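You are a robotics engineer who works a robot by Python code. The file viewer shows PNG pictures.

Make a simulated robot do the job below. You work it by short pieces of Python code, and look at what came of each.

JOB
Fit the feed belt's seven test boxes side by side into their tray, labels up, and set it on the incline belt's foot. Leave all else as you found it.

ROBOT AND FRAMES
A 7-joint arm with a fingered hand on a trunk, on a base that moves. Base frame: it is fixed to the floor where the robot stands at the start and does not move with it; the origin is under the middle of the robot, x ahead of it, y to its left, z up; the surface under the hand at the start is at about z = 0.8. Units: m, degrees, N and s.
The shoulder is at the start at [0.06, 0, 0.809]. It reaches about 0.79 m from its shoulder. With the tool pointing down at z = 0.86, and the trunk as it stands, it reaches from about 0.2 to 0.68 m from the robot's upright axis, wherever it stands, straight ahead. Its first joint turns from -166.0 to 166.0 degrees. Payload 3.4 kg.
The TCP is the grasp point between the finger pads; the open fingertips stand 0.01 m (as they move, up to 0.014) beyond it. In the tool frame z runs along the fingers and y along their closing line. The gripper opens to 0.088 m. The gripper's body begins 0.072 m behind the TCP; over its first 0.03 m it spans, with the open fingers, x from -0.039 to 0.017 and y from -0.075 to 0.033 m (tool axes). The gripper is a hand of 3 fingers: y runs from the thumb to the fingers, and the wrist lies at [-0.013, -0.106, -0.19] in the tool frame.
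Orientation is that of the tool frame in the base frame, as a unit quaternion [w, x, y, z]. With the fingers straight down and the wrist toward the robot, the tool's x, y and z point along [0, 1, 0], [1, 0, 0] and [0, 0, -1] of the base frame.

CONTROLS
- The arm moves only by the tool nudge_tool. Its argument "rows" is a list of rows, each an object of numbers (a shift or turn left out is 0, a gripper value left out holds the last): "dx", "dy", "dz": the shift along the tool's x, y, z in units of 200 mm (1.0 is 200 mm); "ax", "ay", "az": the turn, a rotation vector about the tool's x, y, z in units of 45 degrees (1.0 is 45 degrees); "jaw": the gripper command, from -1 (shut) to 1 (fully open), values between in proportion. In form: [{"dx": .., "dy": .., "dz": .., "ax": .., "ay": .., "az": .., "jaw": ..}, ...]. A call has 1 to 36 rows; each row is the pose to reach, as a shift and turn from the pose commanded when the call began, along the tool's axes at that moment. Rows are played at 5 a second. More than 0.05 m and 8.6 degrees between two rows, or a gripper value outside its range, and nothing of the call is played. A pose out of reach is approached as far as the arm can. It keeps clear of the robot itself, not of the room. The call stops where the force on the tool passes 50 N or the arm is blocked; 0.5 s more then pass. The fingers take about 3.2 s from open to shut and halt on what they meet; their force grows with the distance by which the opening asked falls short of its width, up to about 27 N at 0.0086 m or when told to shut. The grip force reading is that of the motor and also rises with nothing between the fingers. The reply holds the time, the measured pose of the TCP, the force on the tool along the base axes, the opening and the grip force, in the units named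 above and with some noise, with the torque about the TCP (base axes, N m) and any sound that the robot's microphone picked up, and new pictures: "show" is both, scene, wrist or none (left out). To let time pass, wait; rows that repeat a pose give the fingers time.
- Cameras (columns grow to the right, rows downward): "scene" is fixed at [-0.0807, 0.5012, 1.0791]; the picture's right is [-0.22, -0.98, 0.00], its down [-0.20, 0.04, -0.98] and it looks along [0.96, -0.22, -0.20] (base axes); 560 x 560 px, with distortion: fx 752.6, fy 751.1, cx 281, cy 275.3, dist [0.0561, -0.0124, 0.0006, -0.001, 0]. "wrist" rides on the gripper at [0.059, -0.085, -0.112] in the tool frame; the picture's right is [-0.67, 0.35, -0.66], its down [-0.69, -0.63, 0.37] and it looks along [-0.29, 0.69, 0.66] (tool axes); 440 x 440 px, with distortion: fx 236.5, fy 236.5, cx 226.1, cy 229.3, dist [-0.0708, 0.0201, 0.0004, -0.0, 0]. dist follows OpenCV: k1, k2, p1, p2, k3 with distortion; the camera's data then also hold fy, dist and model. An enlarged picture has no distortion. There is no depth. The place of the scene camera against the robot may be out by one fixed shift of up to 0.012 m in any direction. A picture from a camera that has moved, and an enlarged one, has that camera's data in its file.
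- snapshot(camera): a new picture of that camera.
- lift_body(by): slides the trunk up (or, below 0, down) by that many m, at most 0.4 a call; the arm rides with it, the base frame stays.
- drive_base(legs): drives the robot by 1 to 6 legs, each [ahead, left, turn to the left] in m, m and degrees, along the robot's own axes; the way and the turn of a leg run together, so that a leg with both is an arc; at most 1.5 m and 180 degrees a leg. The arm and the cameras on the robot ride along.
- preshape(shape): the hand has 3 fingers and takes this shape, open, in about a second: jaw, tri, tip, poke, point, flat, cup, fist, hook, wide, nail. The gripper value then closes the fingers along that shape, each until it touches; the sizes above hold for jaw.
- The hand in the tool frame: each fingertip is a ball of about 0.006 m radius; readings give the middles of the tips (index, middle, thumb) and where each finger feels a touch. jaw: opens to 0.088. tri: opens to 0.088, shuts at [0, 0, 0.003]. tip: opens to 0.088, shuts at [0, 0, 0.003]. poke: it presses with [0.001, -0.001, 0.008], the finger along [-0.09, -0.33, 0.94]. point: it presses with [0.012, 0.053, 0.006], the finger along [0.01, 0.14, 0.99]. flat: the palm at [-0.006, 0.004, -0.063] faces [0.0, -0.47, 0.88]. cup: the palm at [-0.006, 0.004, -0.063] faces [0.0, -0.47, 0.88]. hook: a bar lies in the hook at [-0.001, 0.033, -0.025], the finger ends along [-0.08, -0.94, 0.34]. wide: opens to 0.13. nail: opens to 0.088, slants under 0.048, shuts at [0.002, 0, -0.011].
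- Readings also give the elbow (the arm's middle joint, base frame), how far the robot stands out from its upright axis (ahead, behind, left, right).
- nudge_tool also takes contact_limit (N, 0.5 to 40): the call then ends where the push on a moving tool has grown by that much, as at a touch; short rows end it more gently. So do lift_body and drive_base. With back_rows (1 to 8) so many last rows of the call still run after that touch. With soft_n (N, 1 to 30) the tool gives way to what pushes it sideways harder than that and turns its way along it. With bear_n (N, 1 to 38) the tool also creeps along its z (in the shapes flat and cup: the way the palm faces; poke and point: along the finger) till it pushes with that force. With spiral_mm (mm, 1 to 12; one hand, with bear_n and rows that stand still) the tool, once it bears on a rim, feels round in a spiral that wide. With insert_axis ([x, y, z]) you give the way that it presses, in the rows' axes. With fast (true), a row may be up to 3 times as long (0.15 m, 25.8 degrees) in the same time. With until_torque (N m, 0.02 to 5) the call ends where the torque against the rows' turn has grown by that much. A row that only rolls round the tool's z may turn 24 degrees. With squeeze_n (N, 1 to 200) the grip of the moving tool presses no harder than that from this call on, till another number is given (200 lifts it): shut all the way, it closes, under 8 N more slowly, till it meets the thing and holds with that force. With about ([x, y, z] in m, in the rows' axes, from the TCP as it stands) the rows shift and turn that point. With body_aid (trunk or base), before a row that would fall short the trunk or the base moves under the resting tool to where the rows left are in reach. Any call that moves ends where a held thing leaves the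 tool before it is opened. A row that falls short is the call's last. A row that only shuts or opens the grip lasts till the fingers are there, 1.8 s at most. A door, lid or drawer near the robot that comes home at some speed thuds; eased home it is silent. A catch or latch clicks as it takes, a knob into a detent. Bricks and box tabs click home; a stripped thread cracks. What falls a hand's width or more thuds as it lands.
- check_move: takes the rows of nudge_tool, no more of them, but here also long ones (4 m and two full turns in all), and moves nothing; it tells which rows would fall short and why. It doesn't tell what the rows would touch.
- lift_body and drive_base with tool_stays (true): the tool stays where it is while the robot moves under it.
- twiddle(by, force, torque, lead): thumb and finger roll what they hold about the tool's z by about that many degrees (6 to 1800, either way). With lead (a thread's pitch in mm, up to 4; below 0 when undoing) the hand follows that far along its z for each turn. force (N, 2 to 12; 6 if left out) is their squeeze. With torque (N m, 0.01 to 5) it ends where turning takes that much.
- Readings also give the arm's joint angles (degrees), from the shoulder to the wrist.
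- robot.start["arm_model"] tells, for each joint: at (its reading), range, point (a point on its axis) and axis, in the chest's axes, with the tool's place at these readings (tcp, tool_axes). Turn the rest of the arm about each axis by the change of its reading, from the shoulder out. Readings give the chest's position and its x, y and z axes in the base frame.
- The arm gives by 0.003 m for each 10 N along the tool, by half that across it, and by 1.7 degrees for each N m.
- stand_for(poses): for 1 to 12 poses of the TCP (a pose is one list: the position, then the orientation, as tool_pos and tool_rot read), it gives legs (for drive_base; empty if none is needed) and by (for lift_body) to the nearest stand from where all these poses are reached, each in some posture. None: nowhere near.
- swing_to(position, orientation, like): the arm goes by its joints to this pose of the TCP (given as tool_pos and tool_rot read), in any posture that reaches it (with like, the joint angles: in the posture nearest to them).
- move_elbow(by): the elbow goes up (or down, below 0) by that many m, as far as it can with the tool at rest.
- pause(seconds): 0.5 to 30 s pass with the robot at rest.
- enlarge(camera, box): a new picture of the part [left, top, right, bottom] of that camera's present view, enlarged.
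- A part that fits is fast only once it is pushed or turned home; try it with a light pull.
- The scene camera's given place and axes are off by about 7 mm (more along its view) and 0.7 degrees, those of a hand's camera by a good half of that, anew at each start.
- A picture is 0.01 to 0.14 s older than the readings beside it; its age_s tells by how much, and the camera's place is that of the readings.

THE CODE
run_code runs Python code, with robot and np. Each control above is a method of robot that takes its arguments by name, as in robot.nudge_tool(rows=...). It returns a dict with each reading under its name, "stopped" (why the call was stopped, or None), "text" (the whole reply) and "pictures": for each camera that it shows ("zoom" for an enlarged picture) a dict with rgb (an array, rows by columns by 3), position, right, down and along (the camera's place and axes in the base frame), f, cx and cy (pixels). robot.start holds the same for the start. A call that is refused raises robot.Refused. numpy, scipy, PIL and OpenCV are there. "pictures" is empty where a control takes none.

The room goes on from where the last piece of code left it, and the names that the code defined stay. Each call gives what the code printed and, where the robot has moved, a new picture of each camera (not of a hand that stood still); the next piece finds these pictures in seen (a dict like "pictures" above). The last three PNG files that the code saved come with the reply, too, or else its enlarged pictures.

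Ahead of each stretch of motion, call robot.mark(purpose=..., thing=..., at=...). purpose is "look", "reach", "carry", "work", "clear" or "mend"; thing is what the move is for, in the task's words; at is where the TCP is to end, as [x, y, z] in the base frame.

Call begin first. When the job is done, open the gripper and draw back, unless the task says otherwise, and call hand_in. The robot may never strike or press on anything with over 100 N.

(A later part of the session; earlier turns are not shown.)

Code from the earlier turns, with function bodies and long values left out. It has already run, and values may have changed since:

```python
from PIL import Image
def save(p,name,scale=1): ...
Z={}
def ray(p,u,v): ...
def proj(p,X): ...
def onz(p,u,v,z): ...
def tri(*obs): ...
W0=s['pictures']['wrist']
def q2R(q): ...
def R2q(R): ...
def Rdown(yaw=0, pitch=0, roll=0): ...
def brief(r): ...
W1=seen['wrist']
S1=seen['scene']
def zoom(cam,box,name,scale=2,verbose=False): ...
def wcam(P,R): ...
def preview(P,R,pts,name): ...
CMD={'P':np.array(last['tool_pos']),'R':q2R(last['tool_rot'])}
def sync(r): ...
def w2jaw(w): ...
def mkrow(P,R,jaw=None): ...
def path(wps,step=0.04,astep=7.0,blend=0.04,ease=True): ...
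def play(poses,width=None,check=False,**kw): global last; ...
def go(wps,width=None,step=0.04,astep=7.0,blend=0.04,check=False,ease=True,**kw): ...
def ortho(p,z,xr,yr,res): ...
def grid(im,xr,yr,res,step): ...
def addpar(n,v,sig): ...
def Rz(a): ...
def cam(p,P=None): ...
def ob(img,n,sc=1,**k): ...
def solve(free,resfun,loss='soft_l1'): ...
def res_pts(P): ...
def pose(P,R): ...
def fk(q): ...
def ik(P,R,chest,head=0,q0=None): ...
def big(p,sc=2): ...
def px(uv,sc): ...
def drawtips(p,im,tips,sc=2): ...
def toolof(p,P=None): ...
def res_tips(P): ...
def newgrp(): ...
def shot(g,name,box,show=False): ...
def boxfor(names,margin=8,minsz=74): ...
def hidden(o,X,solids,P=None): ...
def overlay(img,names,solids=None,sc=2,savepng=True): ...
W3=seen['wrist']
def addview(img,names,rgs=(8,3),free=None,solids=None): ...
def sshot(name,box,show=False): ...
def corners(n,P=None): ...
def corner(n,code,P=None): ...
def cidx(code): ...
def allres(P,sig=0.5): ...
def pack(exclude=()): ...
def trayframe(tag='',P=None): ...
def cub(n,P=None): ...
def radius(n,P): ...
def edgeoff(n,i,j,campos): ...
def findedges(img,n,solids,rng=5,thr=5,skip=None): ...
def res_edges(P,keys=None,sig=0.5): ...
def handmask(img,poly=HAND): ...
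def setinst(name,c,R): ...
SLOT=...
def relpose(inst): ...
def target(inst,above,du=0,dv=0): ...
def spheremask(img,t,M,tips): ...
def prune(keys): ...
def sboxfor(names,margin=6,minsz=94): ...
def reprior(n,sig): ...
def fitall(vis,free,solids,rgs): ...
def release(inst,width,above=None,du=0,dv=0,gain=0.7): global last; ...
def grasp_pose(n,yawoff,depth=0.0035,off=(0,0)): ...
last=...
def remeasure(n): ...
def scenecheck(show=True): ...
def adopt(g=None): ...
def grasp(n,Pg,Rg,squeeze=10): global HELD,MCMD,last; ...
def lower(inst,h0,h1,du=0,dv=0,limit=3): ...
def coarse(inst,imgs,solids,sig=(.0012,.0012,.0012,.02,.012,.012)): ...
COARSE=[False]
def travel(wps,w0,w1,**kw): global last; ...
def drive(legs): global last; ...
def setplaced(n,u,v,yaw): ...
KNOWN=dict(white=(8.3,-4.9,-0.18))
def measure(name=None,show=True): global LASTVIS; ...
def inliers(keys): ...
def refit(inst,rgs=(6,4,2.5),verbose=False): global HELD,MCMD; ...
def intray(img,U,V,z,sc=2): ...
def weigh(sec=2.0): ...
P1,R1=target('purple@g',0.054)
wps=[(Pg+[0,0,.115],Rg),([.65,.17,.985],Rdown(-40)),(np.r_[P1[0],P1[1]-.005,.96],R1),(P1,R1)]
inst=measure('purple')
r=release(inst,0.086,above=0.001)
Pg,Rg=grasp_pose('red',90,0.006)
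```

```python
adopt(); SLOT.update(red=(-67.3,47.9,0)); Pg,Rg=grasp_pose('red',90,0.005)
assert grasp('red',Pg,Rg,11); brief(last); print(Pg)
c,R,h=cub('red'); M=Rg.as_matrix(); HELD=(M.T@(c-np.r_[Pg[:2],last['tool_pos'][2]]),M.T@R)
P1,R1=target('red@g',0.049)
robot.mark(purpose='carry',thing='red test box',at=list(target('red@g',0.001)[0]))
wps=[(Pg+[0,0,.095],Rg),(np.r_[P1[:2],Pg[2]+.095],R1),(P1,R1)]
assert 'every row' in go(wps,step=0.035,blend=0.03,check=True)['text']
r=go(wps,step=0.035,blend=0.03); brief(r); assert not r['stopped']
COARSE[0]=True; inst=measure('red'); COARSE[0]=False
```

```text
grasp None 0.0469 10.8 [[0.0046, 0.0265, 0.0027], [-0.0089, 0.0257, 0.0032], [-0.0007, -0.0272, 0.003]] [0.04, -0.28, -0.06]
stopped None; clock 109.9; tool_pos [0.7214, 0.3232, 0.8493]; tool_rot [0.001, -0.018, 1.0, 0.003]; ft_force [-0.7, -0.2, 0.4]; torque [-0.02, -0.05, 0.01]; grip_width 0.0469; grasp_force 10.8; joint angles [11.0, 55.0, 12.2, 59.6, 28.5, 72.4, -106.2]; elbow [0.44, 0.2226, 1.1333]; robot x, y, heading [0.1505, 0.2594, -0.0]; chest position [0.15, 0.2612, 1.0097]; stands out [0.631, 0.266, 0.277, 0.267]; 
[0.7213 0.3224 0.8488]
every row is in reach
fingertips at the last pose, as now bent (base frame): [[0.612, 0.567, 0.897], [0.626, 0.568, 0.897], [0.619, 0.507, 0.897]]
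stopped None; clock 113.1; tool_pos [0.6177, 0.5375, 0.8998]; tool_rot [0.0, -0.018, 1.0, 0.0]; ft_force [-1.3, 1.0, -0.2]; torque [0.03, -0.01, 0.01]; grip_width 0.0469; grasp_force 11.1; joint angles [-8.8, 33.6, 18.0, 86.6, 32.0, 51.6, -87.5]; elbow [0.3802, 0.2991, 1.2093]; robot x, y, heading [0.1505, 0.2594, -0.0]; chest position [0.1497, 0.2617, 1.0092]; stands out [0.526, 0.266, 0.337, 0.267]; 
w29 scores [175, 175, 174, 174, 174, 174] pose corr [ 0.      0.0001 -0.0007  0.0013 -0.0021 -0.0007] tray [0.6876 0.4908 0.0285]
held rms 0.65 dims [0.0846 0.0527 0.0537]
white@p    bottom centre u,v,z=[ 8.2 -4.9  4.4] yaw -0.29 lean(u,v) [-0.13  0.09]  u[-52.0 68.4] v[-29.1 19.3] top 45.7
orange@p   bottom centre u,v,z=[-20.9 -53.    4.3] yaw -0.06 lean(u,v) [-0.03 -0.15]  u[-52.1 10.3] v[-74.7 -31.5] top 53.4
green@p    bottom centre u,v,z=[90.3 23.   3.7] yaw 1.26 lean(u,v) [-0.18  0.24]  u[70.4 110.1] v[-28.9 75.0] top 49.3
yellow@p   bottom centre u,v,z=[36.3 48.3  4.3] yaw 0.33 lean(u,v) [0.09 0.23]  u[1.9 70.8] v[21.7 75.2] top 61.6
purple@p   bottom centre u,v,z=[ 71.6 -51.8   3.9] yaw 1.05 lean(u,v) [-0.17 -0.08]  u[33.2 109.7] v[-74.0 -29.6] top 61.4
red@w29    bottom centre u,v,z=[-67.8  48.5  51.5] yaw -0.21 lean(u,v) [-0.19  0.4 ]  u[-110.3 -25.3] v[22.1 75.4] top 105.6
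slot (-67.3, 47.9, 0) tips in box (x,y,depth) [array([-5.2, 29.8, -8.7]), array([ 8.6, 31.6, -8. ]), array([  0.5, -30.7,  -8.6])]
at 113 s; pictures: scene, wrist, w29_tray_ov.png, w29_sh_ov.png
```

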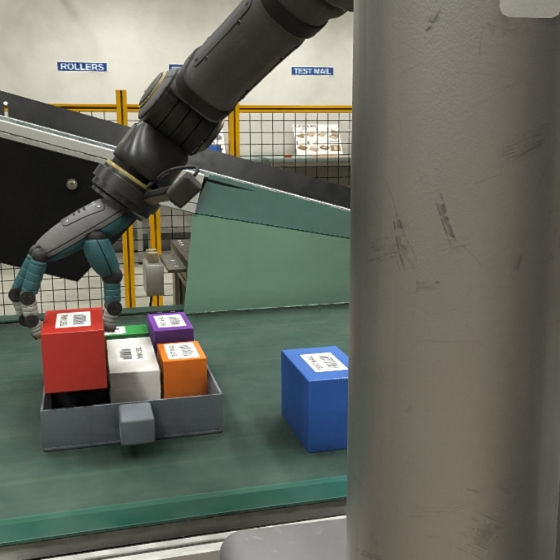

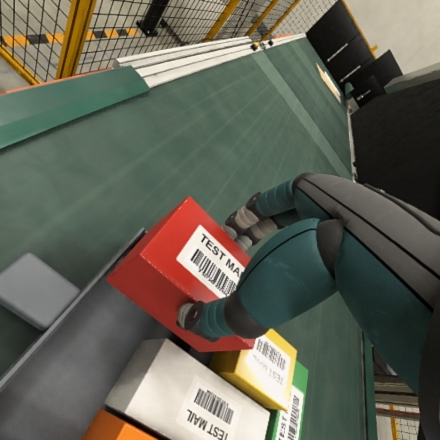

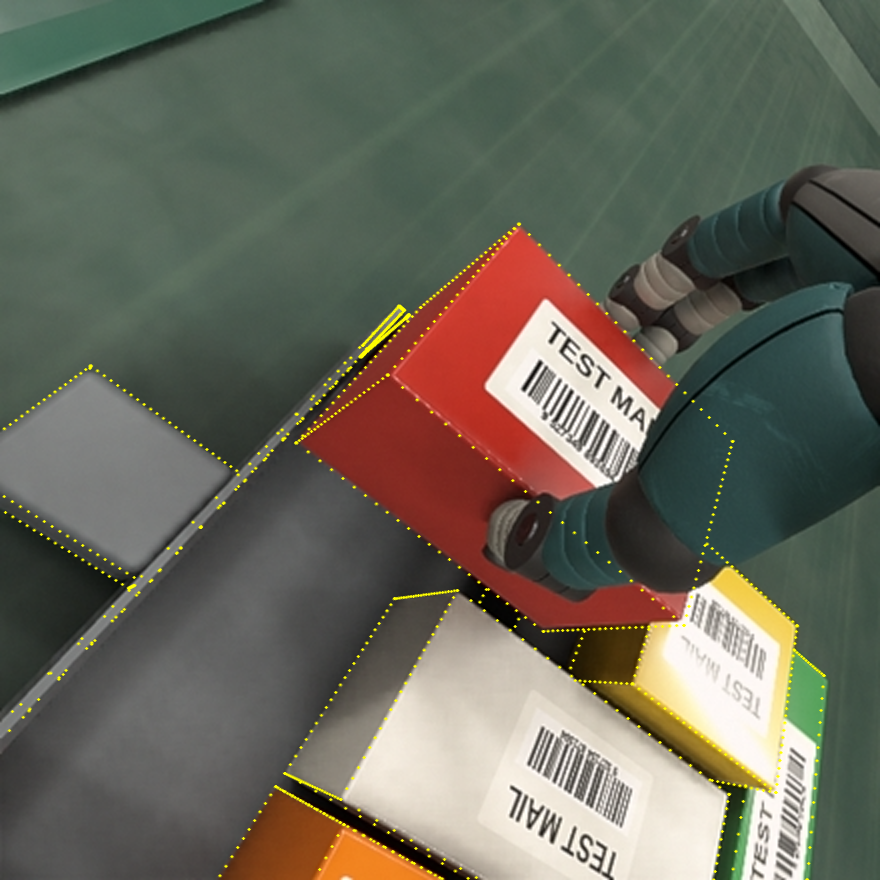

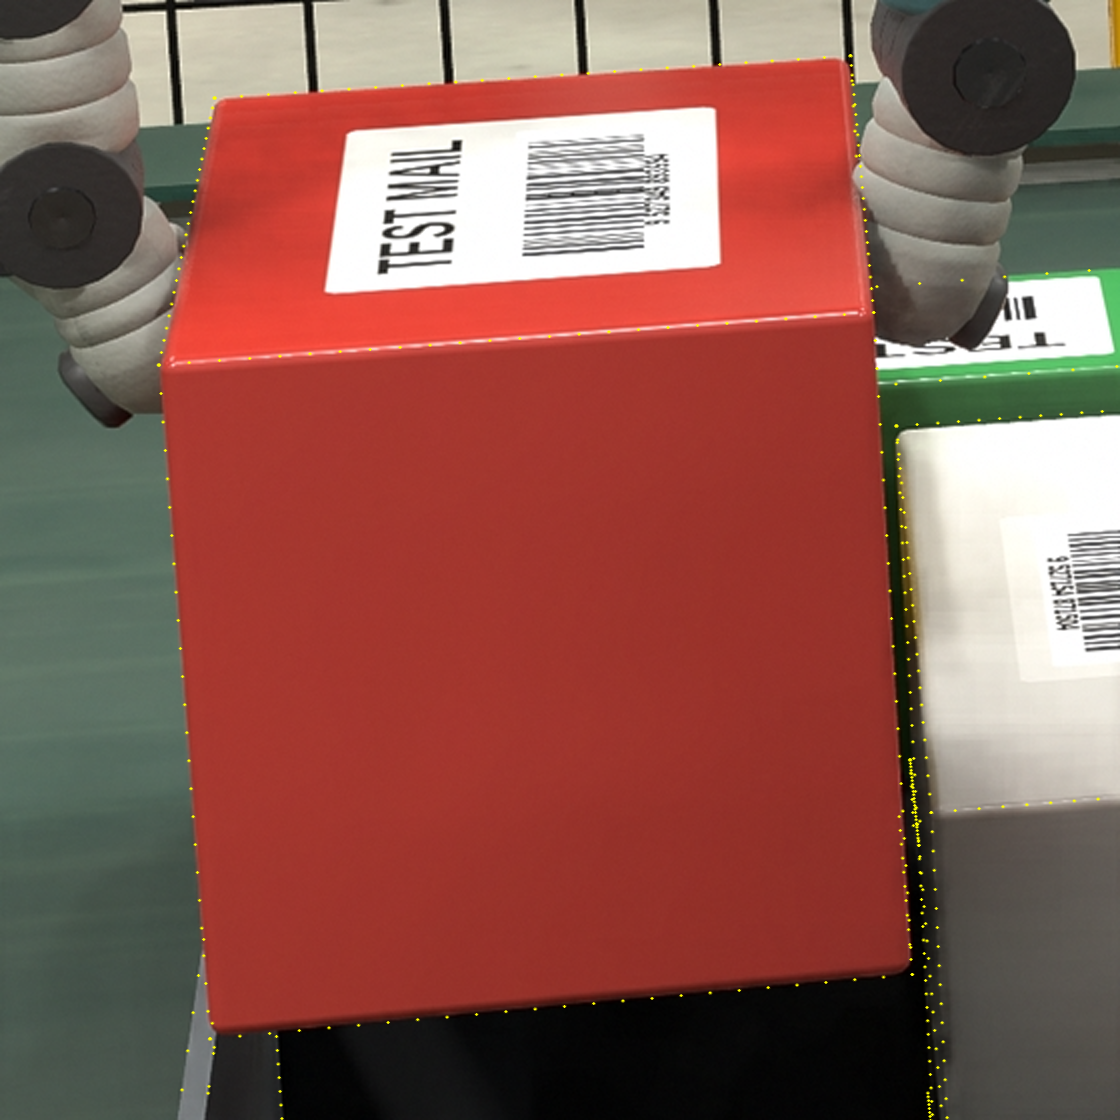

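```python
SLOT.update(red=(-67.3,48.1,0))
r=lower(inst,0.044,0.0018,du=-0.6,dv=0.4)
inst=measure('red')
```

```text
stopped None; clock 115.7; tool_pos [0.6194, 0.5376, 0.8541]; tool_rot [-0.002, -0.017, 1.0, 0.002]; ft_force [0.2, -0.4, -2.3]; torque [-0.05, 0.02, 0.01]; grip_width 0.0469; grasp_force 11.1; joint angles [-7.9, 38.7, 19.0, 88.2, 33.1, 46.4, -92.0]; elbow [0.3941, 0.2978, 1.1922]; robot x, y, heading [0.1505, 0.2594, -0.0]; chest position [0.1498, 0.2616, 1.0092]; stands out [0.526, 0.266, 0.336, 0.267]; 
w30 scores [199, 197, 131, 123, 114, 78] pose corr [ 0.0001  0.0016  0.0002 -0.0001  0.0004 -0.0012] tray [0.6875 0.4908 0.0285]
held rms 0.62 dims [0.0845 0.0527 0.0529]
white@p    bottom centre u,v,z=[ 8.2 -5.1  4.6] yaw -0.37 lean(u,v) [-0.07 -0.02]  u[-52.0 68.3] v[-29.5 19.3] top 45.8
orange@p   bottom centre u,v,z=[-20.9 -53.1   4.4] yaw -0.07 lean(u,v) [-0.07 -0.15]  u[-52.2 10.3] v[-74.8 -31.5] top 53.4
green@p    bottom centre u,v,z=[90.7 23.1  3.8] yaw 0.55 lean(u,v) [-0.17  0.12]  u[71.3 110.0] v[-28.6 74.9] top 49.3
yellow@p   bottom centre u,v,z=[36.5 48.4  4.2] yaw 0.43 lean(u,v) [0.04 0.04]  u[2.1 71.1] v[21.6 75.2] top 61.3
purple@p   bottom centre u,v,z=[ 71.6 -51.7   4. ] yaw 1.13 lean(u,v) [-0.16 -0.1 ]  u[33.2 109.7] v[-74.1 -29.5] top 61.4
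red@w30    bottom centre u,v,z=[-67.8  48.8   5.9] yaw -0.08 lean(u,v) [0.47 0.11]  u[-110.1 -25.1] v[22.3 75.3] top 59.2
slot (-67.3, 48.1, 0) tips in box (x,y,depth) [array([-5.2, 30. , -8.7]), array([ 8.6, 31.7, -7.9]), array([  0.4, -30.6,  -8.4])]
at 116 s; pictures: scene, wrist, w30_tray_ov.png, w30_sh_ov.png
```

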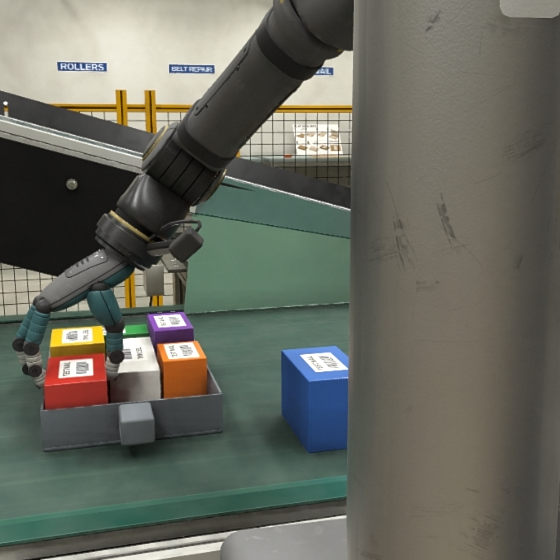

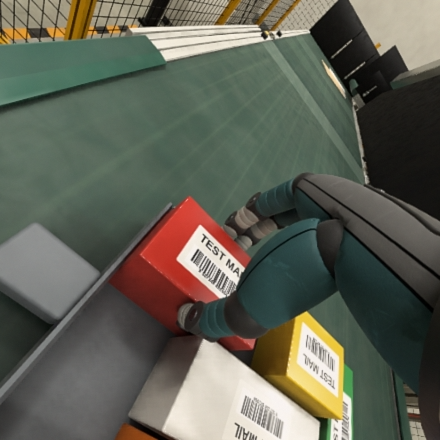

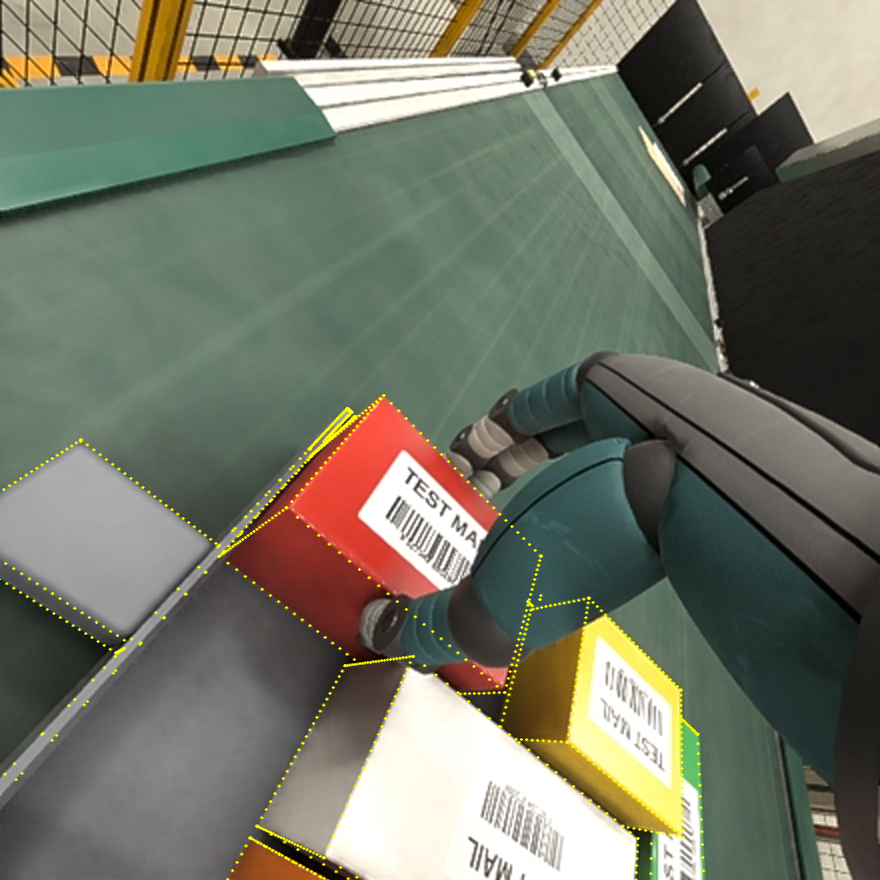

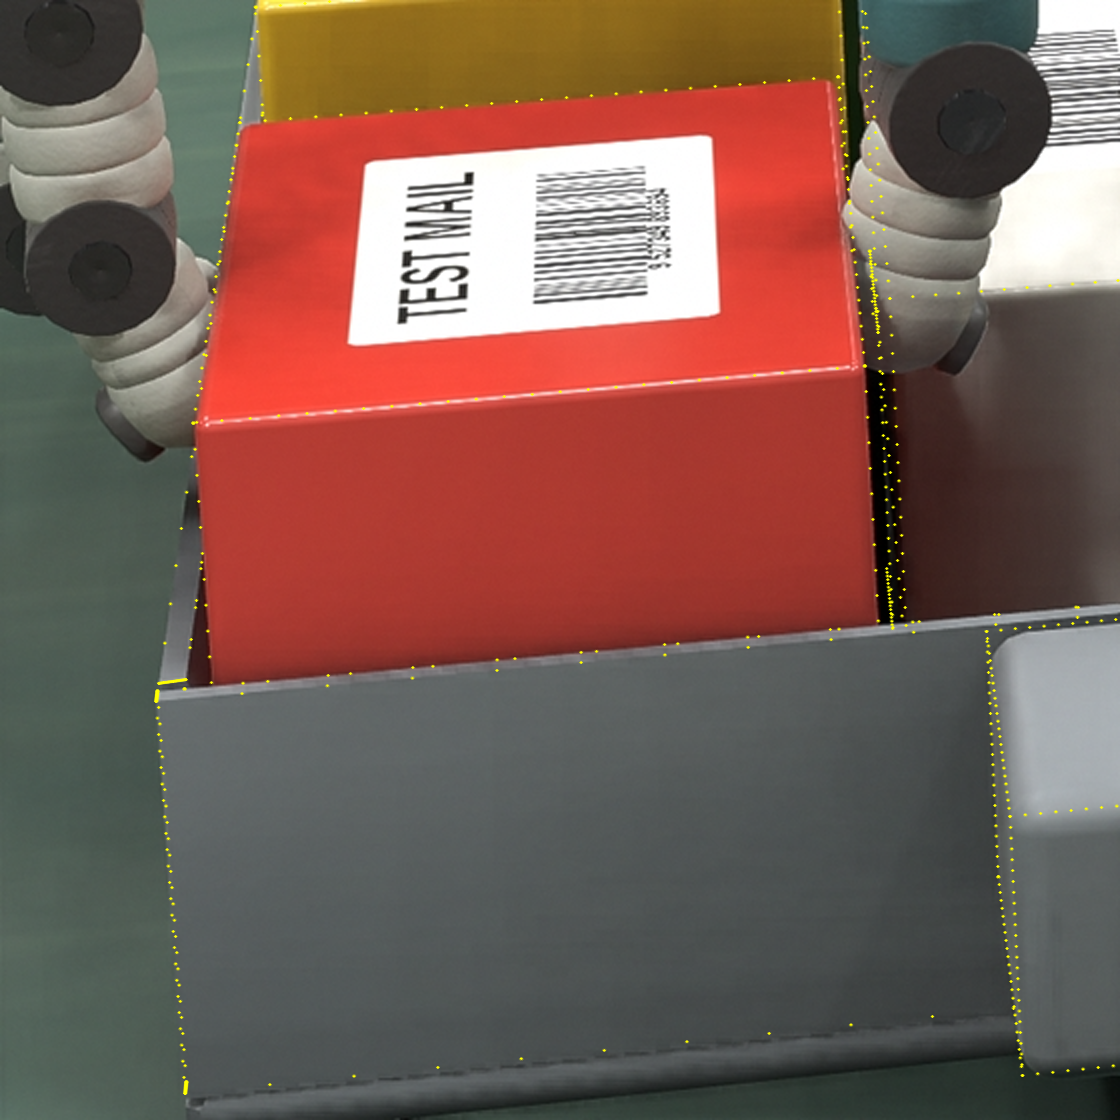

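```python
r=release(inst,0.064,above=0.001,dv=0.2)
assert r['grasp_force']<2 and not r['stopped']
KNOWN.update(red=(-67.5,48.4,0.0),purple=(71.6,-51.7,1.0))
Pg,Rg=grasp_pose('blue',90,0.004)
robot.mark(purpose='reach',thing='blue test box',at=list(Pg))
travel([(CMD['P']+[0,0,.065],CMD['R']),(Pg+[0,0.01,.07],Rg),(Pg+[0,0,.035],Rg)],0.064,0.074,blend=0.03)
e=remeasure('blue'); sshot('chk',[35,270,230,465],True)
```

```text
released None 0.0646 0.0 [0.4, 0.0, 0.4] None []
stopped None; clock 120.0; tool_pos [0.5623, 0.3199, 0.8963]; tool_rot [0.001, -0.017, 1.0, 0.0]; ft_force [1.2, 0.3, 0.1]; torque [0.02, 0.0, -0.03]; grip_width 0.0743; grasp_force 0.1; joint angles [16.0, 16.2, 9.9, 112.2, 38.3, 63.9, -119.6]; elbow [0.3148, 0.2373, 1.2509]; robot x, y, heading [0.1505, 0.2594, -0.0]; chest position [0.1495, 0.2612, 1.0102]; stands out [0.476, 0.266, 0.277, 0.267]; 
w31 [-0.0004 -0.0001  0.001   0.0001 -0.0019 -0.0001] tcp-cmd [ 0.0007  0.0014 -0.0014] rot err [ 0.03 -0.28  0.27] tips [array([-5.8, 45.2, 26.3]), array([ 8.1, 45.5, 26.3]), array([  0.3, -42.3,  26.3])]
at 120 s; pictures: scene, wrist, w31_pre_ov.png, chk.png
```

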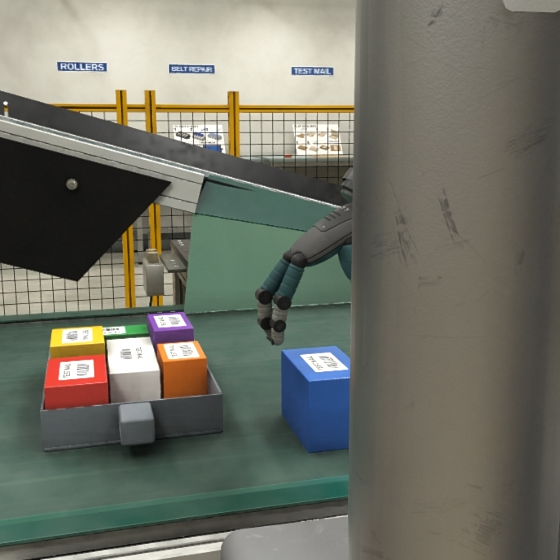

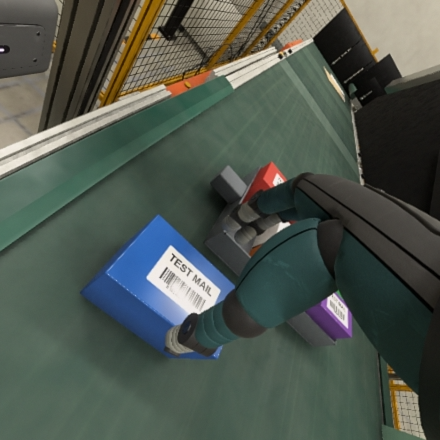

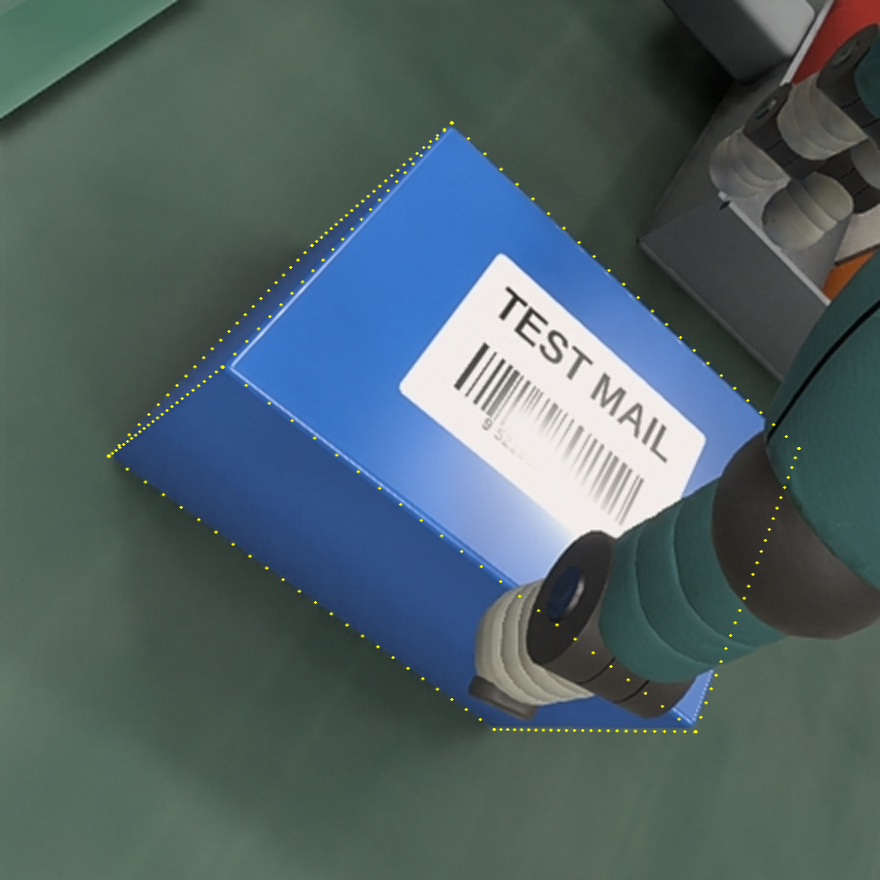

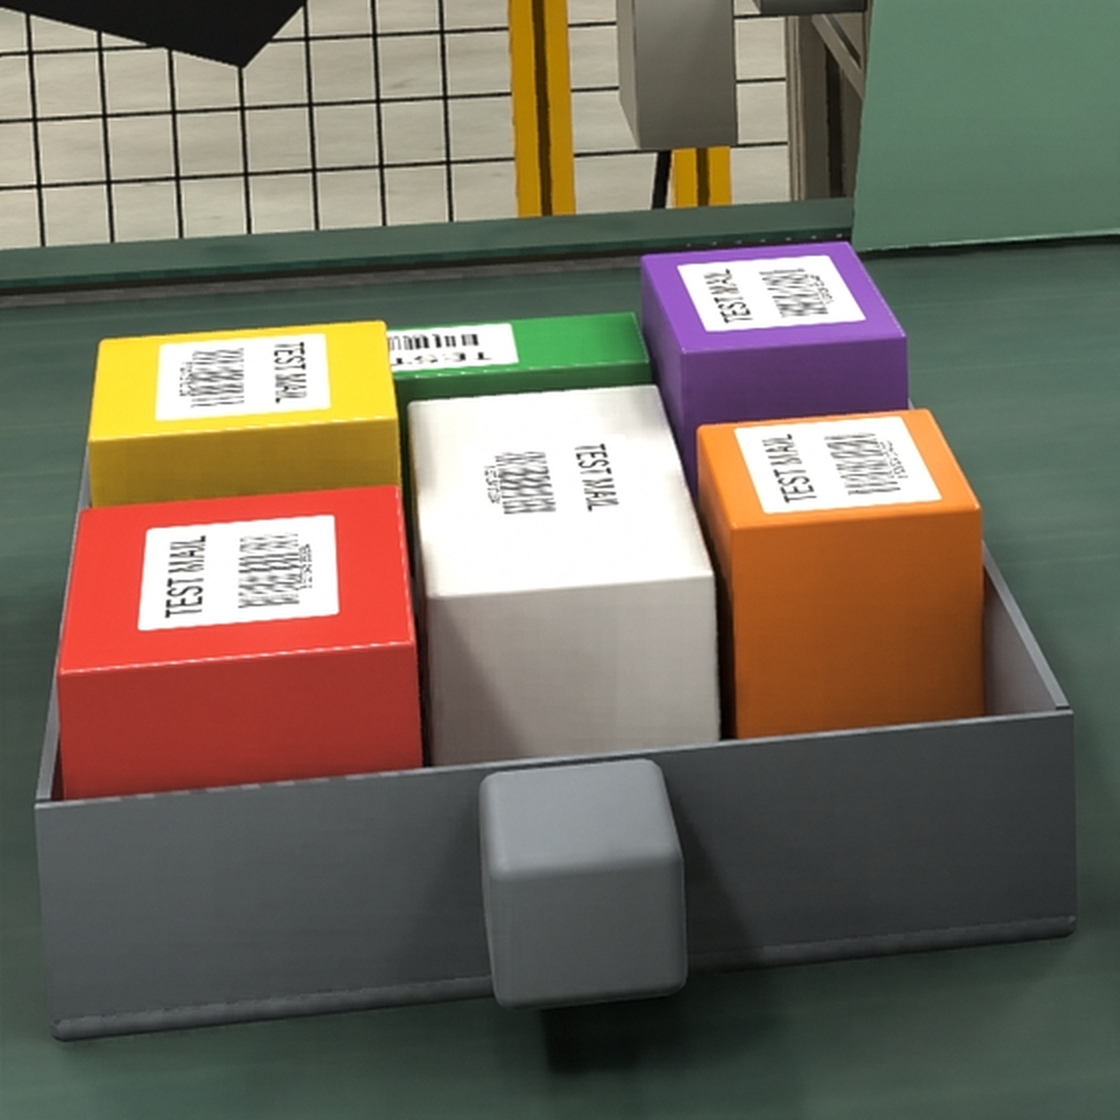

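```python
adopt(); SLOT.update(blue=(-81.3,-27.0,90))
assert grasp('blue',Pg,Rg,12)
P1,R1=target('blue@g',0.060)
robot.mark(purpose='carry',thing='blue test box',at=list(target('blue@g',0.001)[0]))
wps=[(Pg+[0,0,.085],Rg),(np.r_[P1[:2],Pg[2]+.09],R1),(P1,R1)]
assert 'every row' in go(wps,step=0.035,blend=0.03,check=True)['text']
r=go(wps,step=0.035,blend=0.03); brief(r); assert not r['stopped']
Fc=weigh(1.5)
COARSE[0]=True; inst=measure('blue'); COARSE[0]=False
```

```text
grasp None 0.0499 12.0 [[0.0047, 0.0273, 0.0022], [-0.0089, 0.0262, 0.0035], [-0.0001, -0.0283, 0.0028]] [0.11, 0.28, 0.36]
every row is in reach
fingertips at the last pose, as now bent (base frame): [[0.638, 0.467, 0.923], [0.64, 0.453, 0.923], [0.576, 0.46, 0.923]]
stopped None; clock 127.6; tool_pos [0.6089, 0.4593, 0.9256]; tool_rot [-0.002, 0.696, 0.718, 0.0]; ft_force [-0.7, -0.3, -0.6]; torque [0.0, -0.01, 0.03]; grip_width 0.0497; grasp_force 12.4; joint angles [-7.7, 8.9, 26.0, 116.1, -45.5, 30.6, 65.1]; elbow [0.2803, 0.2835, 1.2655]; robot x, y, heading [0.1505, 0.2594, -0.0]; chest position [0.1495, 0.2616, 1.0102]; stands out [0.516, 0.266, 0.277, 0.267]; 
pause {'ft_force': [-0.2, 0.1, -1.3], 'mean force': [-0.13, -0.18, -1.0], 'torque': [-0.02, 0.04, 0.0], 'grasp_force': 11.8}
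w32 scores [213, 212, 212, 211, 211, 104] pose corr [ 0.0011 -0.0006 -0.0005  0.0036  0.0043  0.0034] tray [0.6876 0.4908 0.0287]
held rms 0.89 dims [0.0932 0.0555 0.0661]
white@p    bottom centre u,v,z=[ 8.4 -4.8  4.4] yaw -0.24 lean(u,v) [-0.01 -0.01]  u[-51.6 68.5] v[-29.0 19.3] top 45.5
orange@p   bottom centre u,v,z=[-21.1 -53.2   4.3] yaw -0.17 lean(u,v) [-0.   -0.01]  u[-52.3 10.2] v[-74.9 -31.5] top 53.3
green@p    bottom centre u,v,z=[90.6 23.3  3.5] yaw 0.11 lean(u,v) [0.04 0.02]  u[71.8 109.4] v[-28.3 74.8] top 48.7
yellow@p   bottom centre u,v,z=[36.7 48.2  4.1] yaw 0.43 lean(u,v) [0.   0.07]  u[2.2 71.1] v[21.4 75.2] top 61.2
purple@p   bottom centre u,v,z=[ 71.6 -51.3   4.3] yaw 1.13 lean(u,v) [0. 0.]  u[33.5 109.7] v[-73.5 -29.2] top 61.7
red@p      bottom centre u,v,z=[-67.6  48.5   4.2] yaw -0.06 lean(u,v) [-0.01  0.06]  u[-109.7 -25.5] v[21.9 75.2] top 57.2
blue@w32   bottom centre u,v,z=[-80.2 -28.4  64. ] yaw 0.48 lean(u,v) [0.16 0.03]  u[-108.4 -51.9] v[-75.2 18.5] top 130.2
slot (-81.3, -27.0, 90) tips in box (x,y,depth) [array([-4.6, 31.5, -7.7]), array([ 9.8, 32. , -7. ]), array([  0.2, -32.4,  -6.8])]
at 129 s; pictures: scene, wrist, w32_tray_ov.png, w32_sh_ov.png
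```

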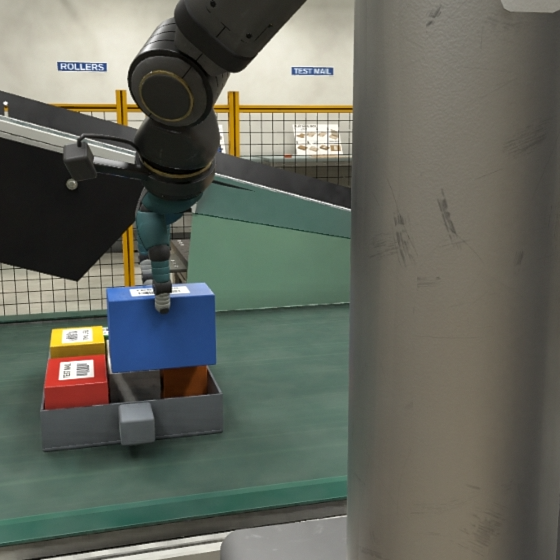

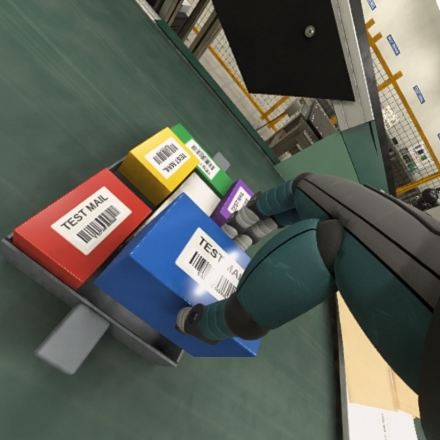

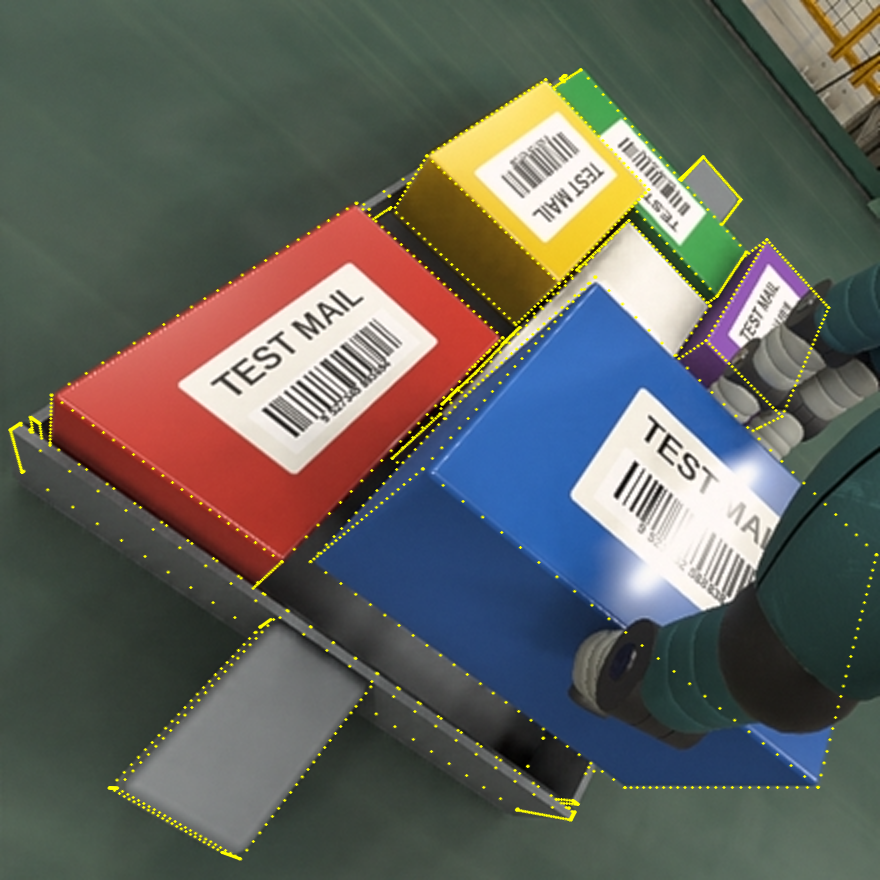

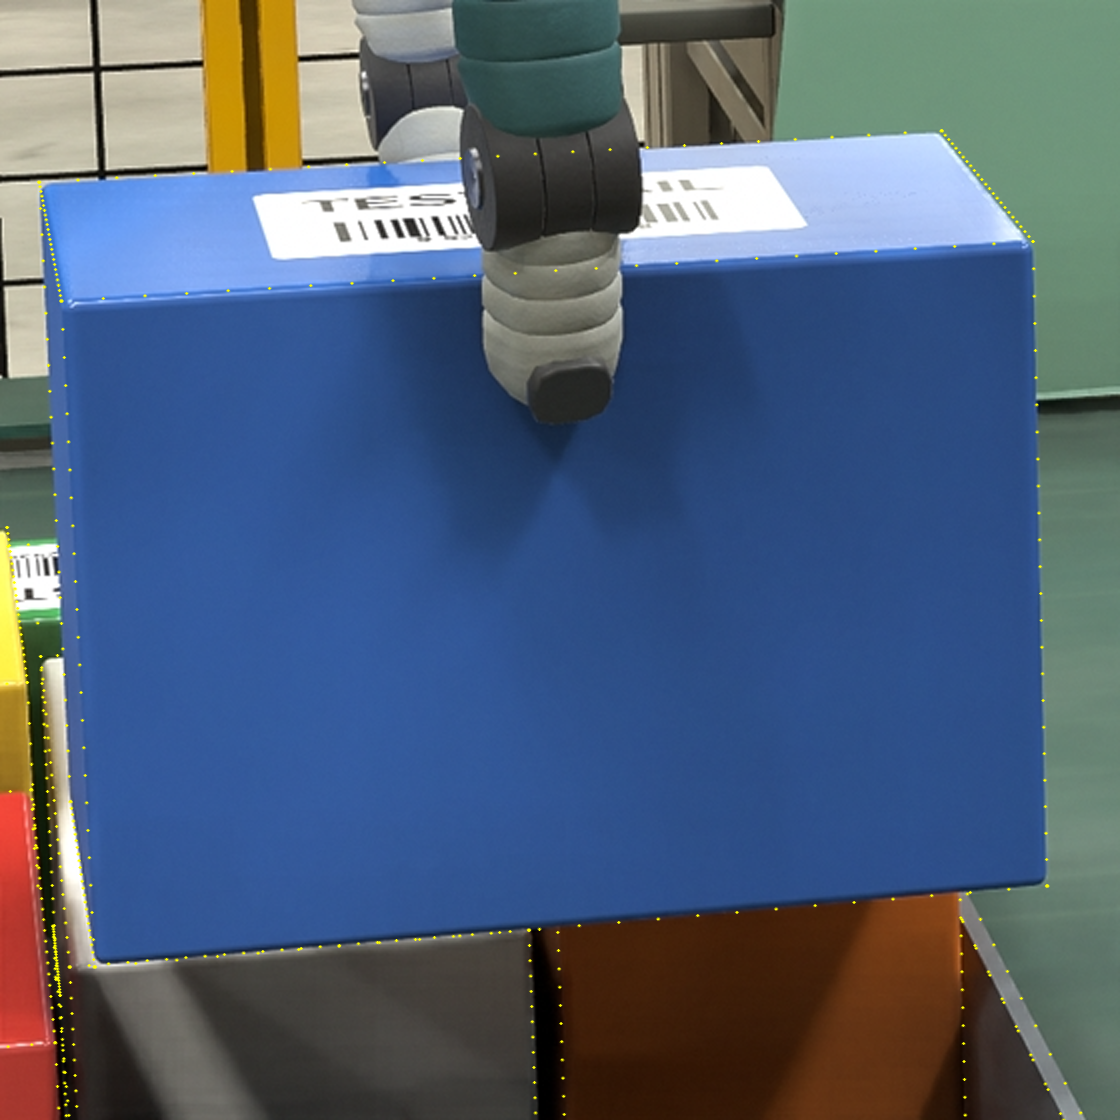

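```python
r=lower(inst,0.057,0.002,du=-0.9,dv=-0.4)
inst=measure('blue')
```

```text
stopped None; clock 132.5; tool_pos [0.6074, 0.461, 0.8664]; tool_rot [-0.001, 0.701, 0.714, -0.001]; ft_force [1.4, -0.6, -0.3]; torque [-0.02, 0.01, 0.08]; grip_width 0.0493; grasp_force 12.4; joint angles [-14.1, 16.3, 20.2, 119.6, -64.9, 25.8, 86.1]; elbow [0.3112, 0.2935, 1.251]; robot x, y, heading [0.1505, 0.2594, -0.0]; chest position [0.1496, 0.2616, 1.0102]; stands out [0.514, 0.266, 0.278, 0.267]; 
w33 scores [179, 179, 154, 128, 126, 99] pose corr [ 0.0006  0.0002 -0.0008  0.     -0.003   0.003 ] tray [0.6875 0.4912 0.0315]
held rms 1.39 dims [0.0936 0.0556 0.0655]
white@p    bottom centre u,v,z=[ 8.5 -4.7  4.8] yaw 0.07 lean(u,v) [-0.05 -0.13]  u[-51.5 68.5] v[-28.9 19.5] top 46.1
orange@p   bottom centre u,v,z=[-21.  -53.    4.3] yaw -0.03 lean(u,v) [-0. -0.]  u[-52.2 10.2] v[-74.5 -31.5] top 53.3
green@p    bottom centre u,v,z=[91.2 22.8  3.7] yaw 0.13 lean(u,v) [-0.09  0.07]  u[72.2 110.1] v[-28.8 74.4] top 49.0
yellow@p   bottom centre u,v,z=[36.5 47.9  4.2] yaw 0.39 lean(u,v) [ 0.02 -0.04]  u[1.9 71.0] v[21.1 74.8] top 61.4
purple@p   bottom centre u,v,z=[ 71.6 -52.4   3.8] yaw 0.97 lean(u,v) [-0.17 -0.02]  u[33.3 109.7] v[-74.6 -30.2] top 61.2
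red@p      bottom centre u,v,z=[-67.6  48.4   4.2] yaw -0.13 lean(u,v) [0.01 0.14]  u[-109.8 -25.4] v[21.7 75.2] top 57.3
blue@w33   bottom centre u,v,z=[-82.2 -27.8   4.5] yaw -0.09 lean(u,v) [0.28 0.5 ]  u[-110.0 -54.0] v[-74.7 19.6] top 70.5
slot (-81.3, -27.0, 90) tips in box (x,y,depth) [array([-4.6, 31.4, -7.4]), array([ 9.8, 31.8, -6.7]), array([ -0.6, -30.9,  -7. ])]
at 133 s; pictures: scene, wrist, w33_tray_ov.png, w33_sh_ov.png
```

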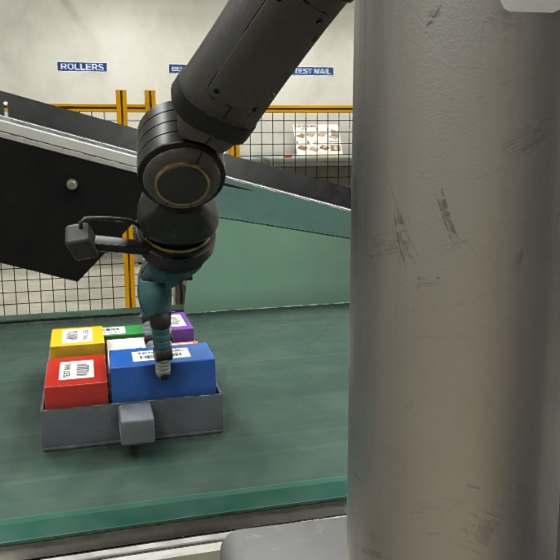

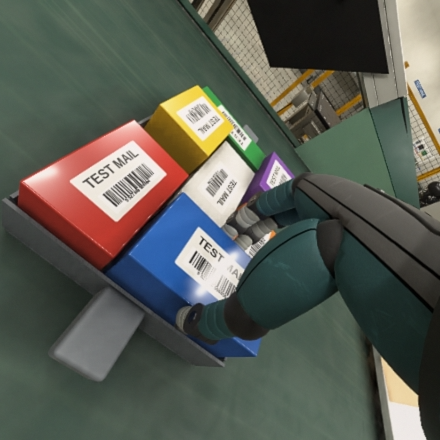

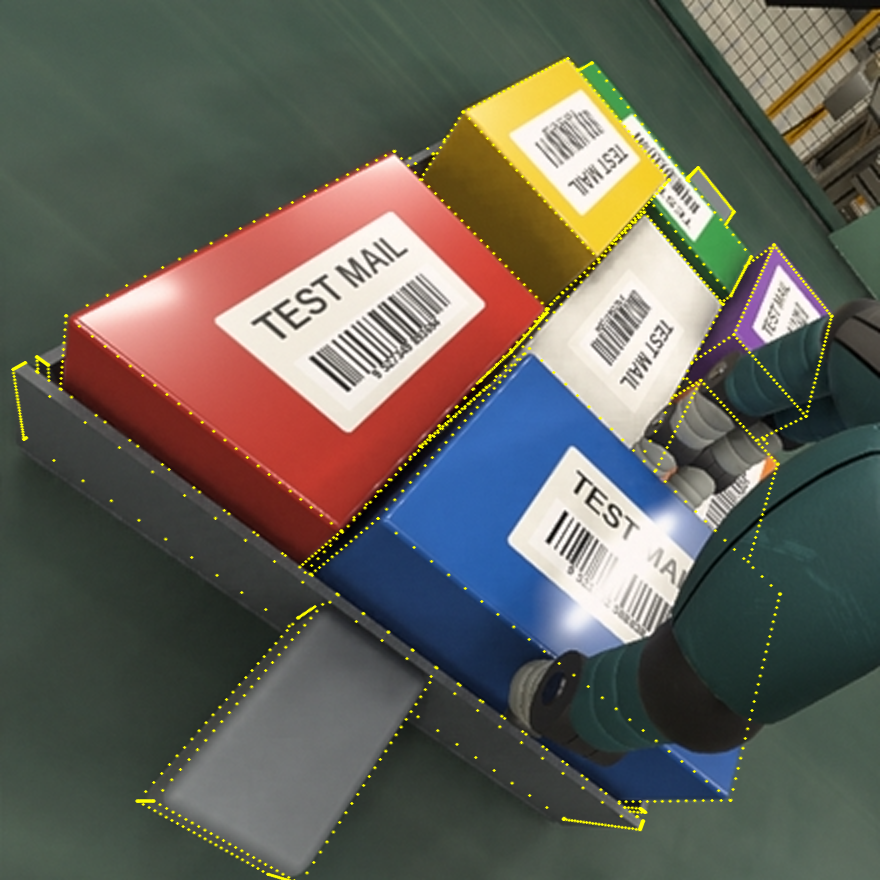

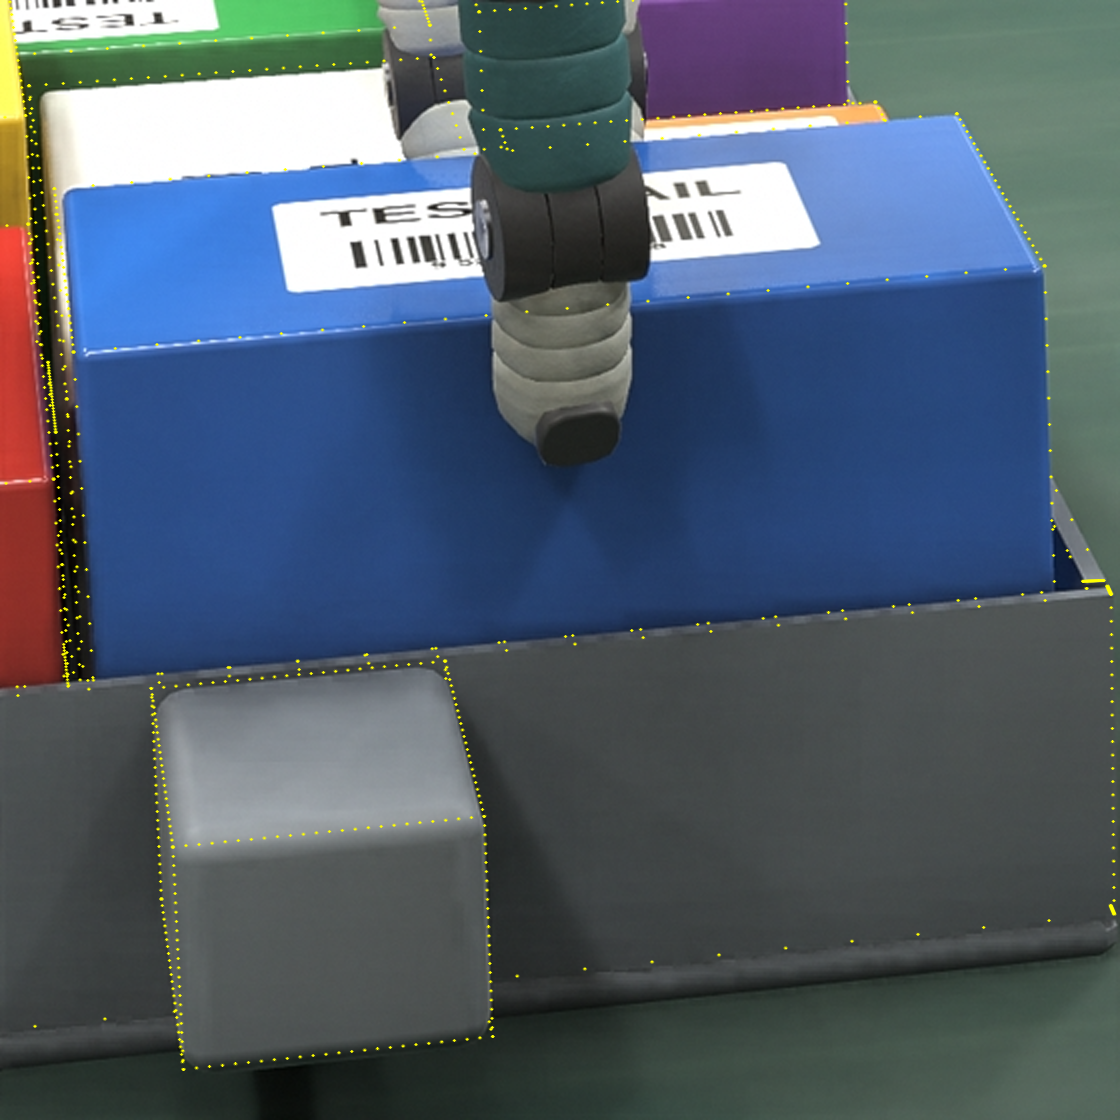

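```python
def fullcam(img):
    w=dict(Z[img]); w.update(f=236.5,fy=236.5,cx=226.1,cy=229.3,dist=W0['dist']); return cam(w)
a,b,c15=cam(Z['w2_foot']),cam(Z['w3_foot']),fullcam('w15_pre'); cS=cam(S1)
def U(c,u,v,sc=1): return (c,(u+.5)/sc-.5,(v+.5)/sc-.5)
PT={}
for n,obs in dict(bolt=[U(a,477,637,2.5),U(b,416,618,2),U(c15,283,141)],pin=[U(a,408,137,2.5),U(b,366,95,2),U(cS,446.5,224)],railend=[U(a,477,322,2.5),U(b,447,285,2)],strip=[U(a,425,573,2.5),U(b,356,553,2)],
   guard=[U(a,535,340,2.5),U(b,514,301,2),U(c15,305,108)],plate=[U(a,666,572,2.5),U(b,606,561,2),U(c15,335,135)],plate_in=[U(a,577,648,2.5),U(b,520,628,2)],
   plate_near=[U(cam(W3),226,418),U(fullcam('w4_white'),415,395)],
   cab1=[U(a,732,218,2.5),U(b,730,185,2),U(cS,491,201)],cab2=[U(a,768,415,2.5),U(b,756,372,2),U(c15,350,124)],cab3=[U(a,833,480,2.5),U(b,822,435,2),U(c15,362,168)],cab1b=[U(a,732,218,2.5),U(b,730,185,2)],cab2b=[U(a,768,415,2.5),U(b,756,372,2)],cab3b=[U(a,833,480,2.5),U(b,822,435,2)],
   skirt_top=[U(cS,206,175),U(cam(W0),291,20),U(cam(W1),233,80)]).items():
    X,e=tri(*obs); PT[n]=X; print(n,X,e)
print('bench leg',onz(b,330,331,0)); print('post',[np.degrees(np.arctan2(*ray(b,u/2,v/2)[1][[1,0]])) for u,v in [(560,490),(735,260),(520,640),(755,375)]],b['position'])
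print('plate near on z',onz(cam(W3),226,418,PT['plate'][2]),onz(cam(W3),188,412,PT['plate_in'][2]))
save(W3,'W3.png',2.5); save(Z['w3_cab'],'cab.png',2)
xr,yr,res=(0,2.6),(-2.4,0.2),0.0026
Image.fromarray(grid(ortho(cam(W3),0.0,xr,yr,res),xr,yr,res,0.2)).save('floor.png')
```

```text
bolt [ 1.0652 -0.3704  0.8114] [0.0034, 0.004, 0.0073]
pin [ 1.5314 -0.2565  0.853 ] [0.0005, 0.0008, 0.0011]
railend [ 1.4789 -0.3631  0.8033] [0.0001, 0.0001]
strip [ 1.0883 -0.3276  0.8155] [0.0, 0.0]
guard [ 1.4669 -0.3985  0.8249] [0.0093, 0.0162, 0.0253]
plate [ 1.0771 -0.4409  0.9193] [0.0078, 0.0062, 0.0132]
plate_in [ 1.0626 -0.4298  0.8523] [0.0008, 0.0008]
plate_near [ 0.4503 -0.4466  0.8595] [0.0557, 0.0557]
cab1 [ 2.2321 -0.7421  0.827 ] [0.0029, 0.0015, 0.003]
cab2 [ 1.3252 -0.5267  0.9535] [0.0156, 0.0317, 0.0469]
cab3 [ 1.7906 -0.8726  0.8167] [0.0145, 0.0098, 0.0243]
cab1b [ 2.1466 -0.7125  0.8483] [0.0008, 0.0008]
cab2b [ 1.6814 -0.71    0.8565] [0.0016, 0.0016]
cab3b [ 1.6977 -0.8315  0.8526] [0.0014, 0.0014]
skirt_top [1.0592 0.3575 1.0023] [0.0039, 0.0054, 0.0032]
bench leg [ 2.391  -1.3441  0.    ]
post [np.float64(-20.621268771104194), np.float64(-20.083787282567634), np.float64(-24.65876670171711), np.float64(-24.317481955717366)] [ 0.5442 -0.197   1.2382]
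plate near on z [ 0.4601 -0.4687  0.9193] [ 0.4611 -0.4467  0.8523]
at 133 s; pictures: W3.png, cab.png, floor.png
```

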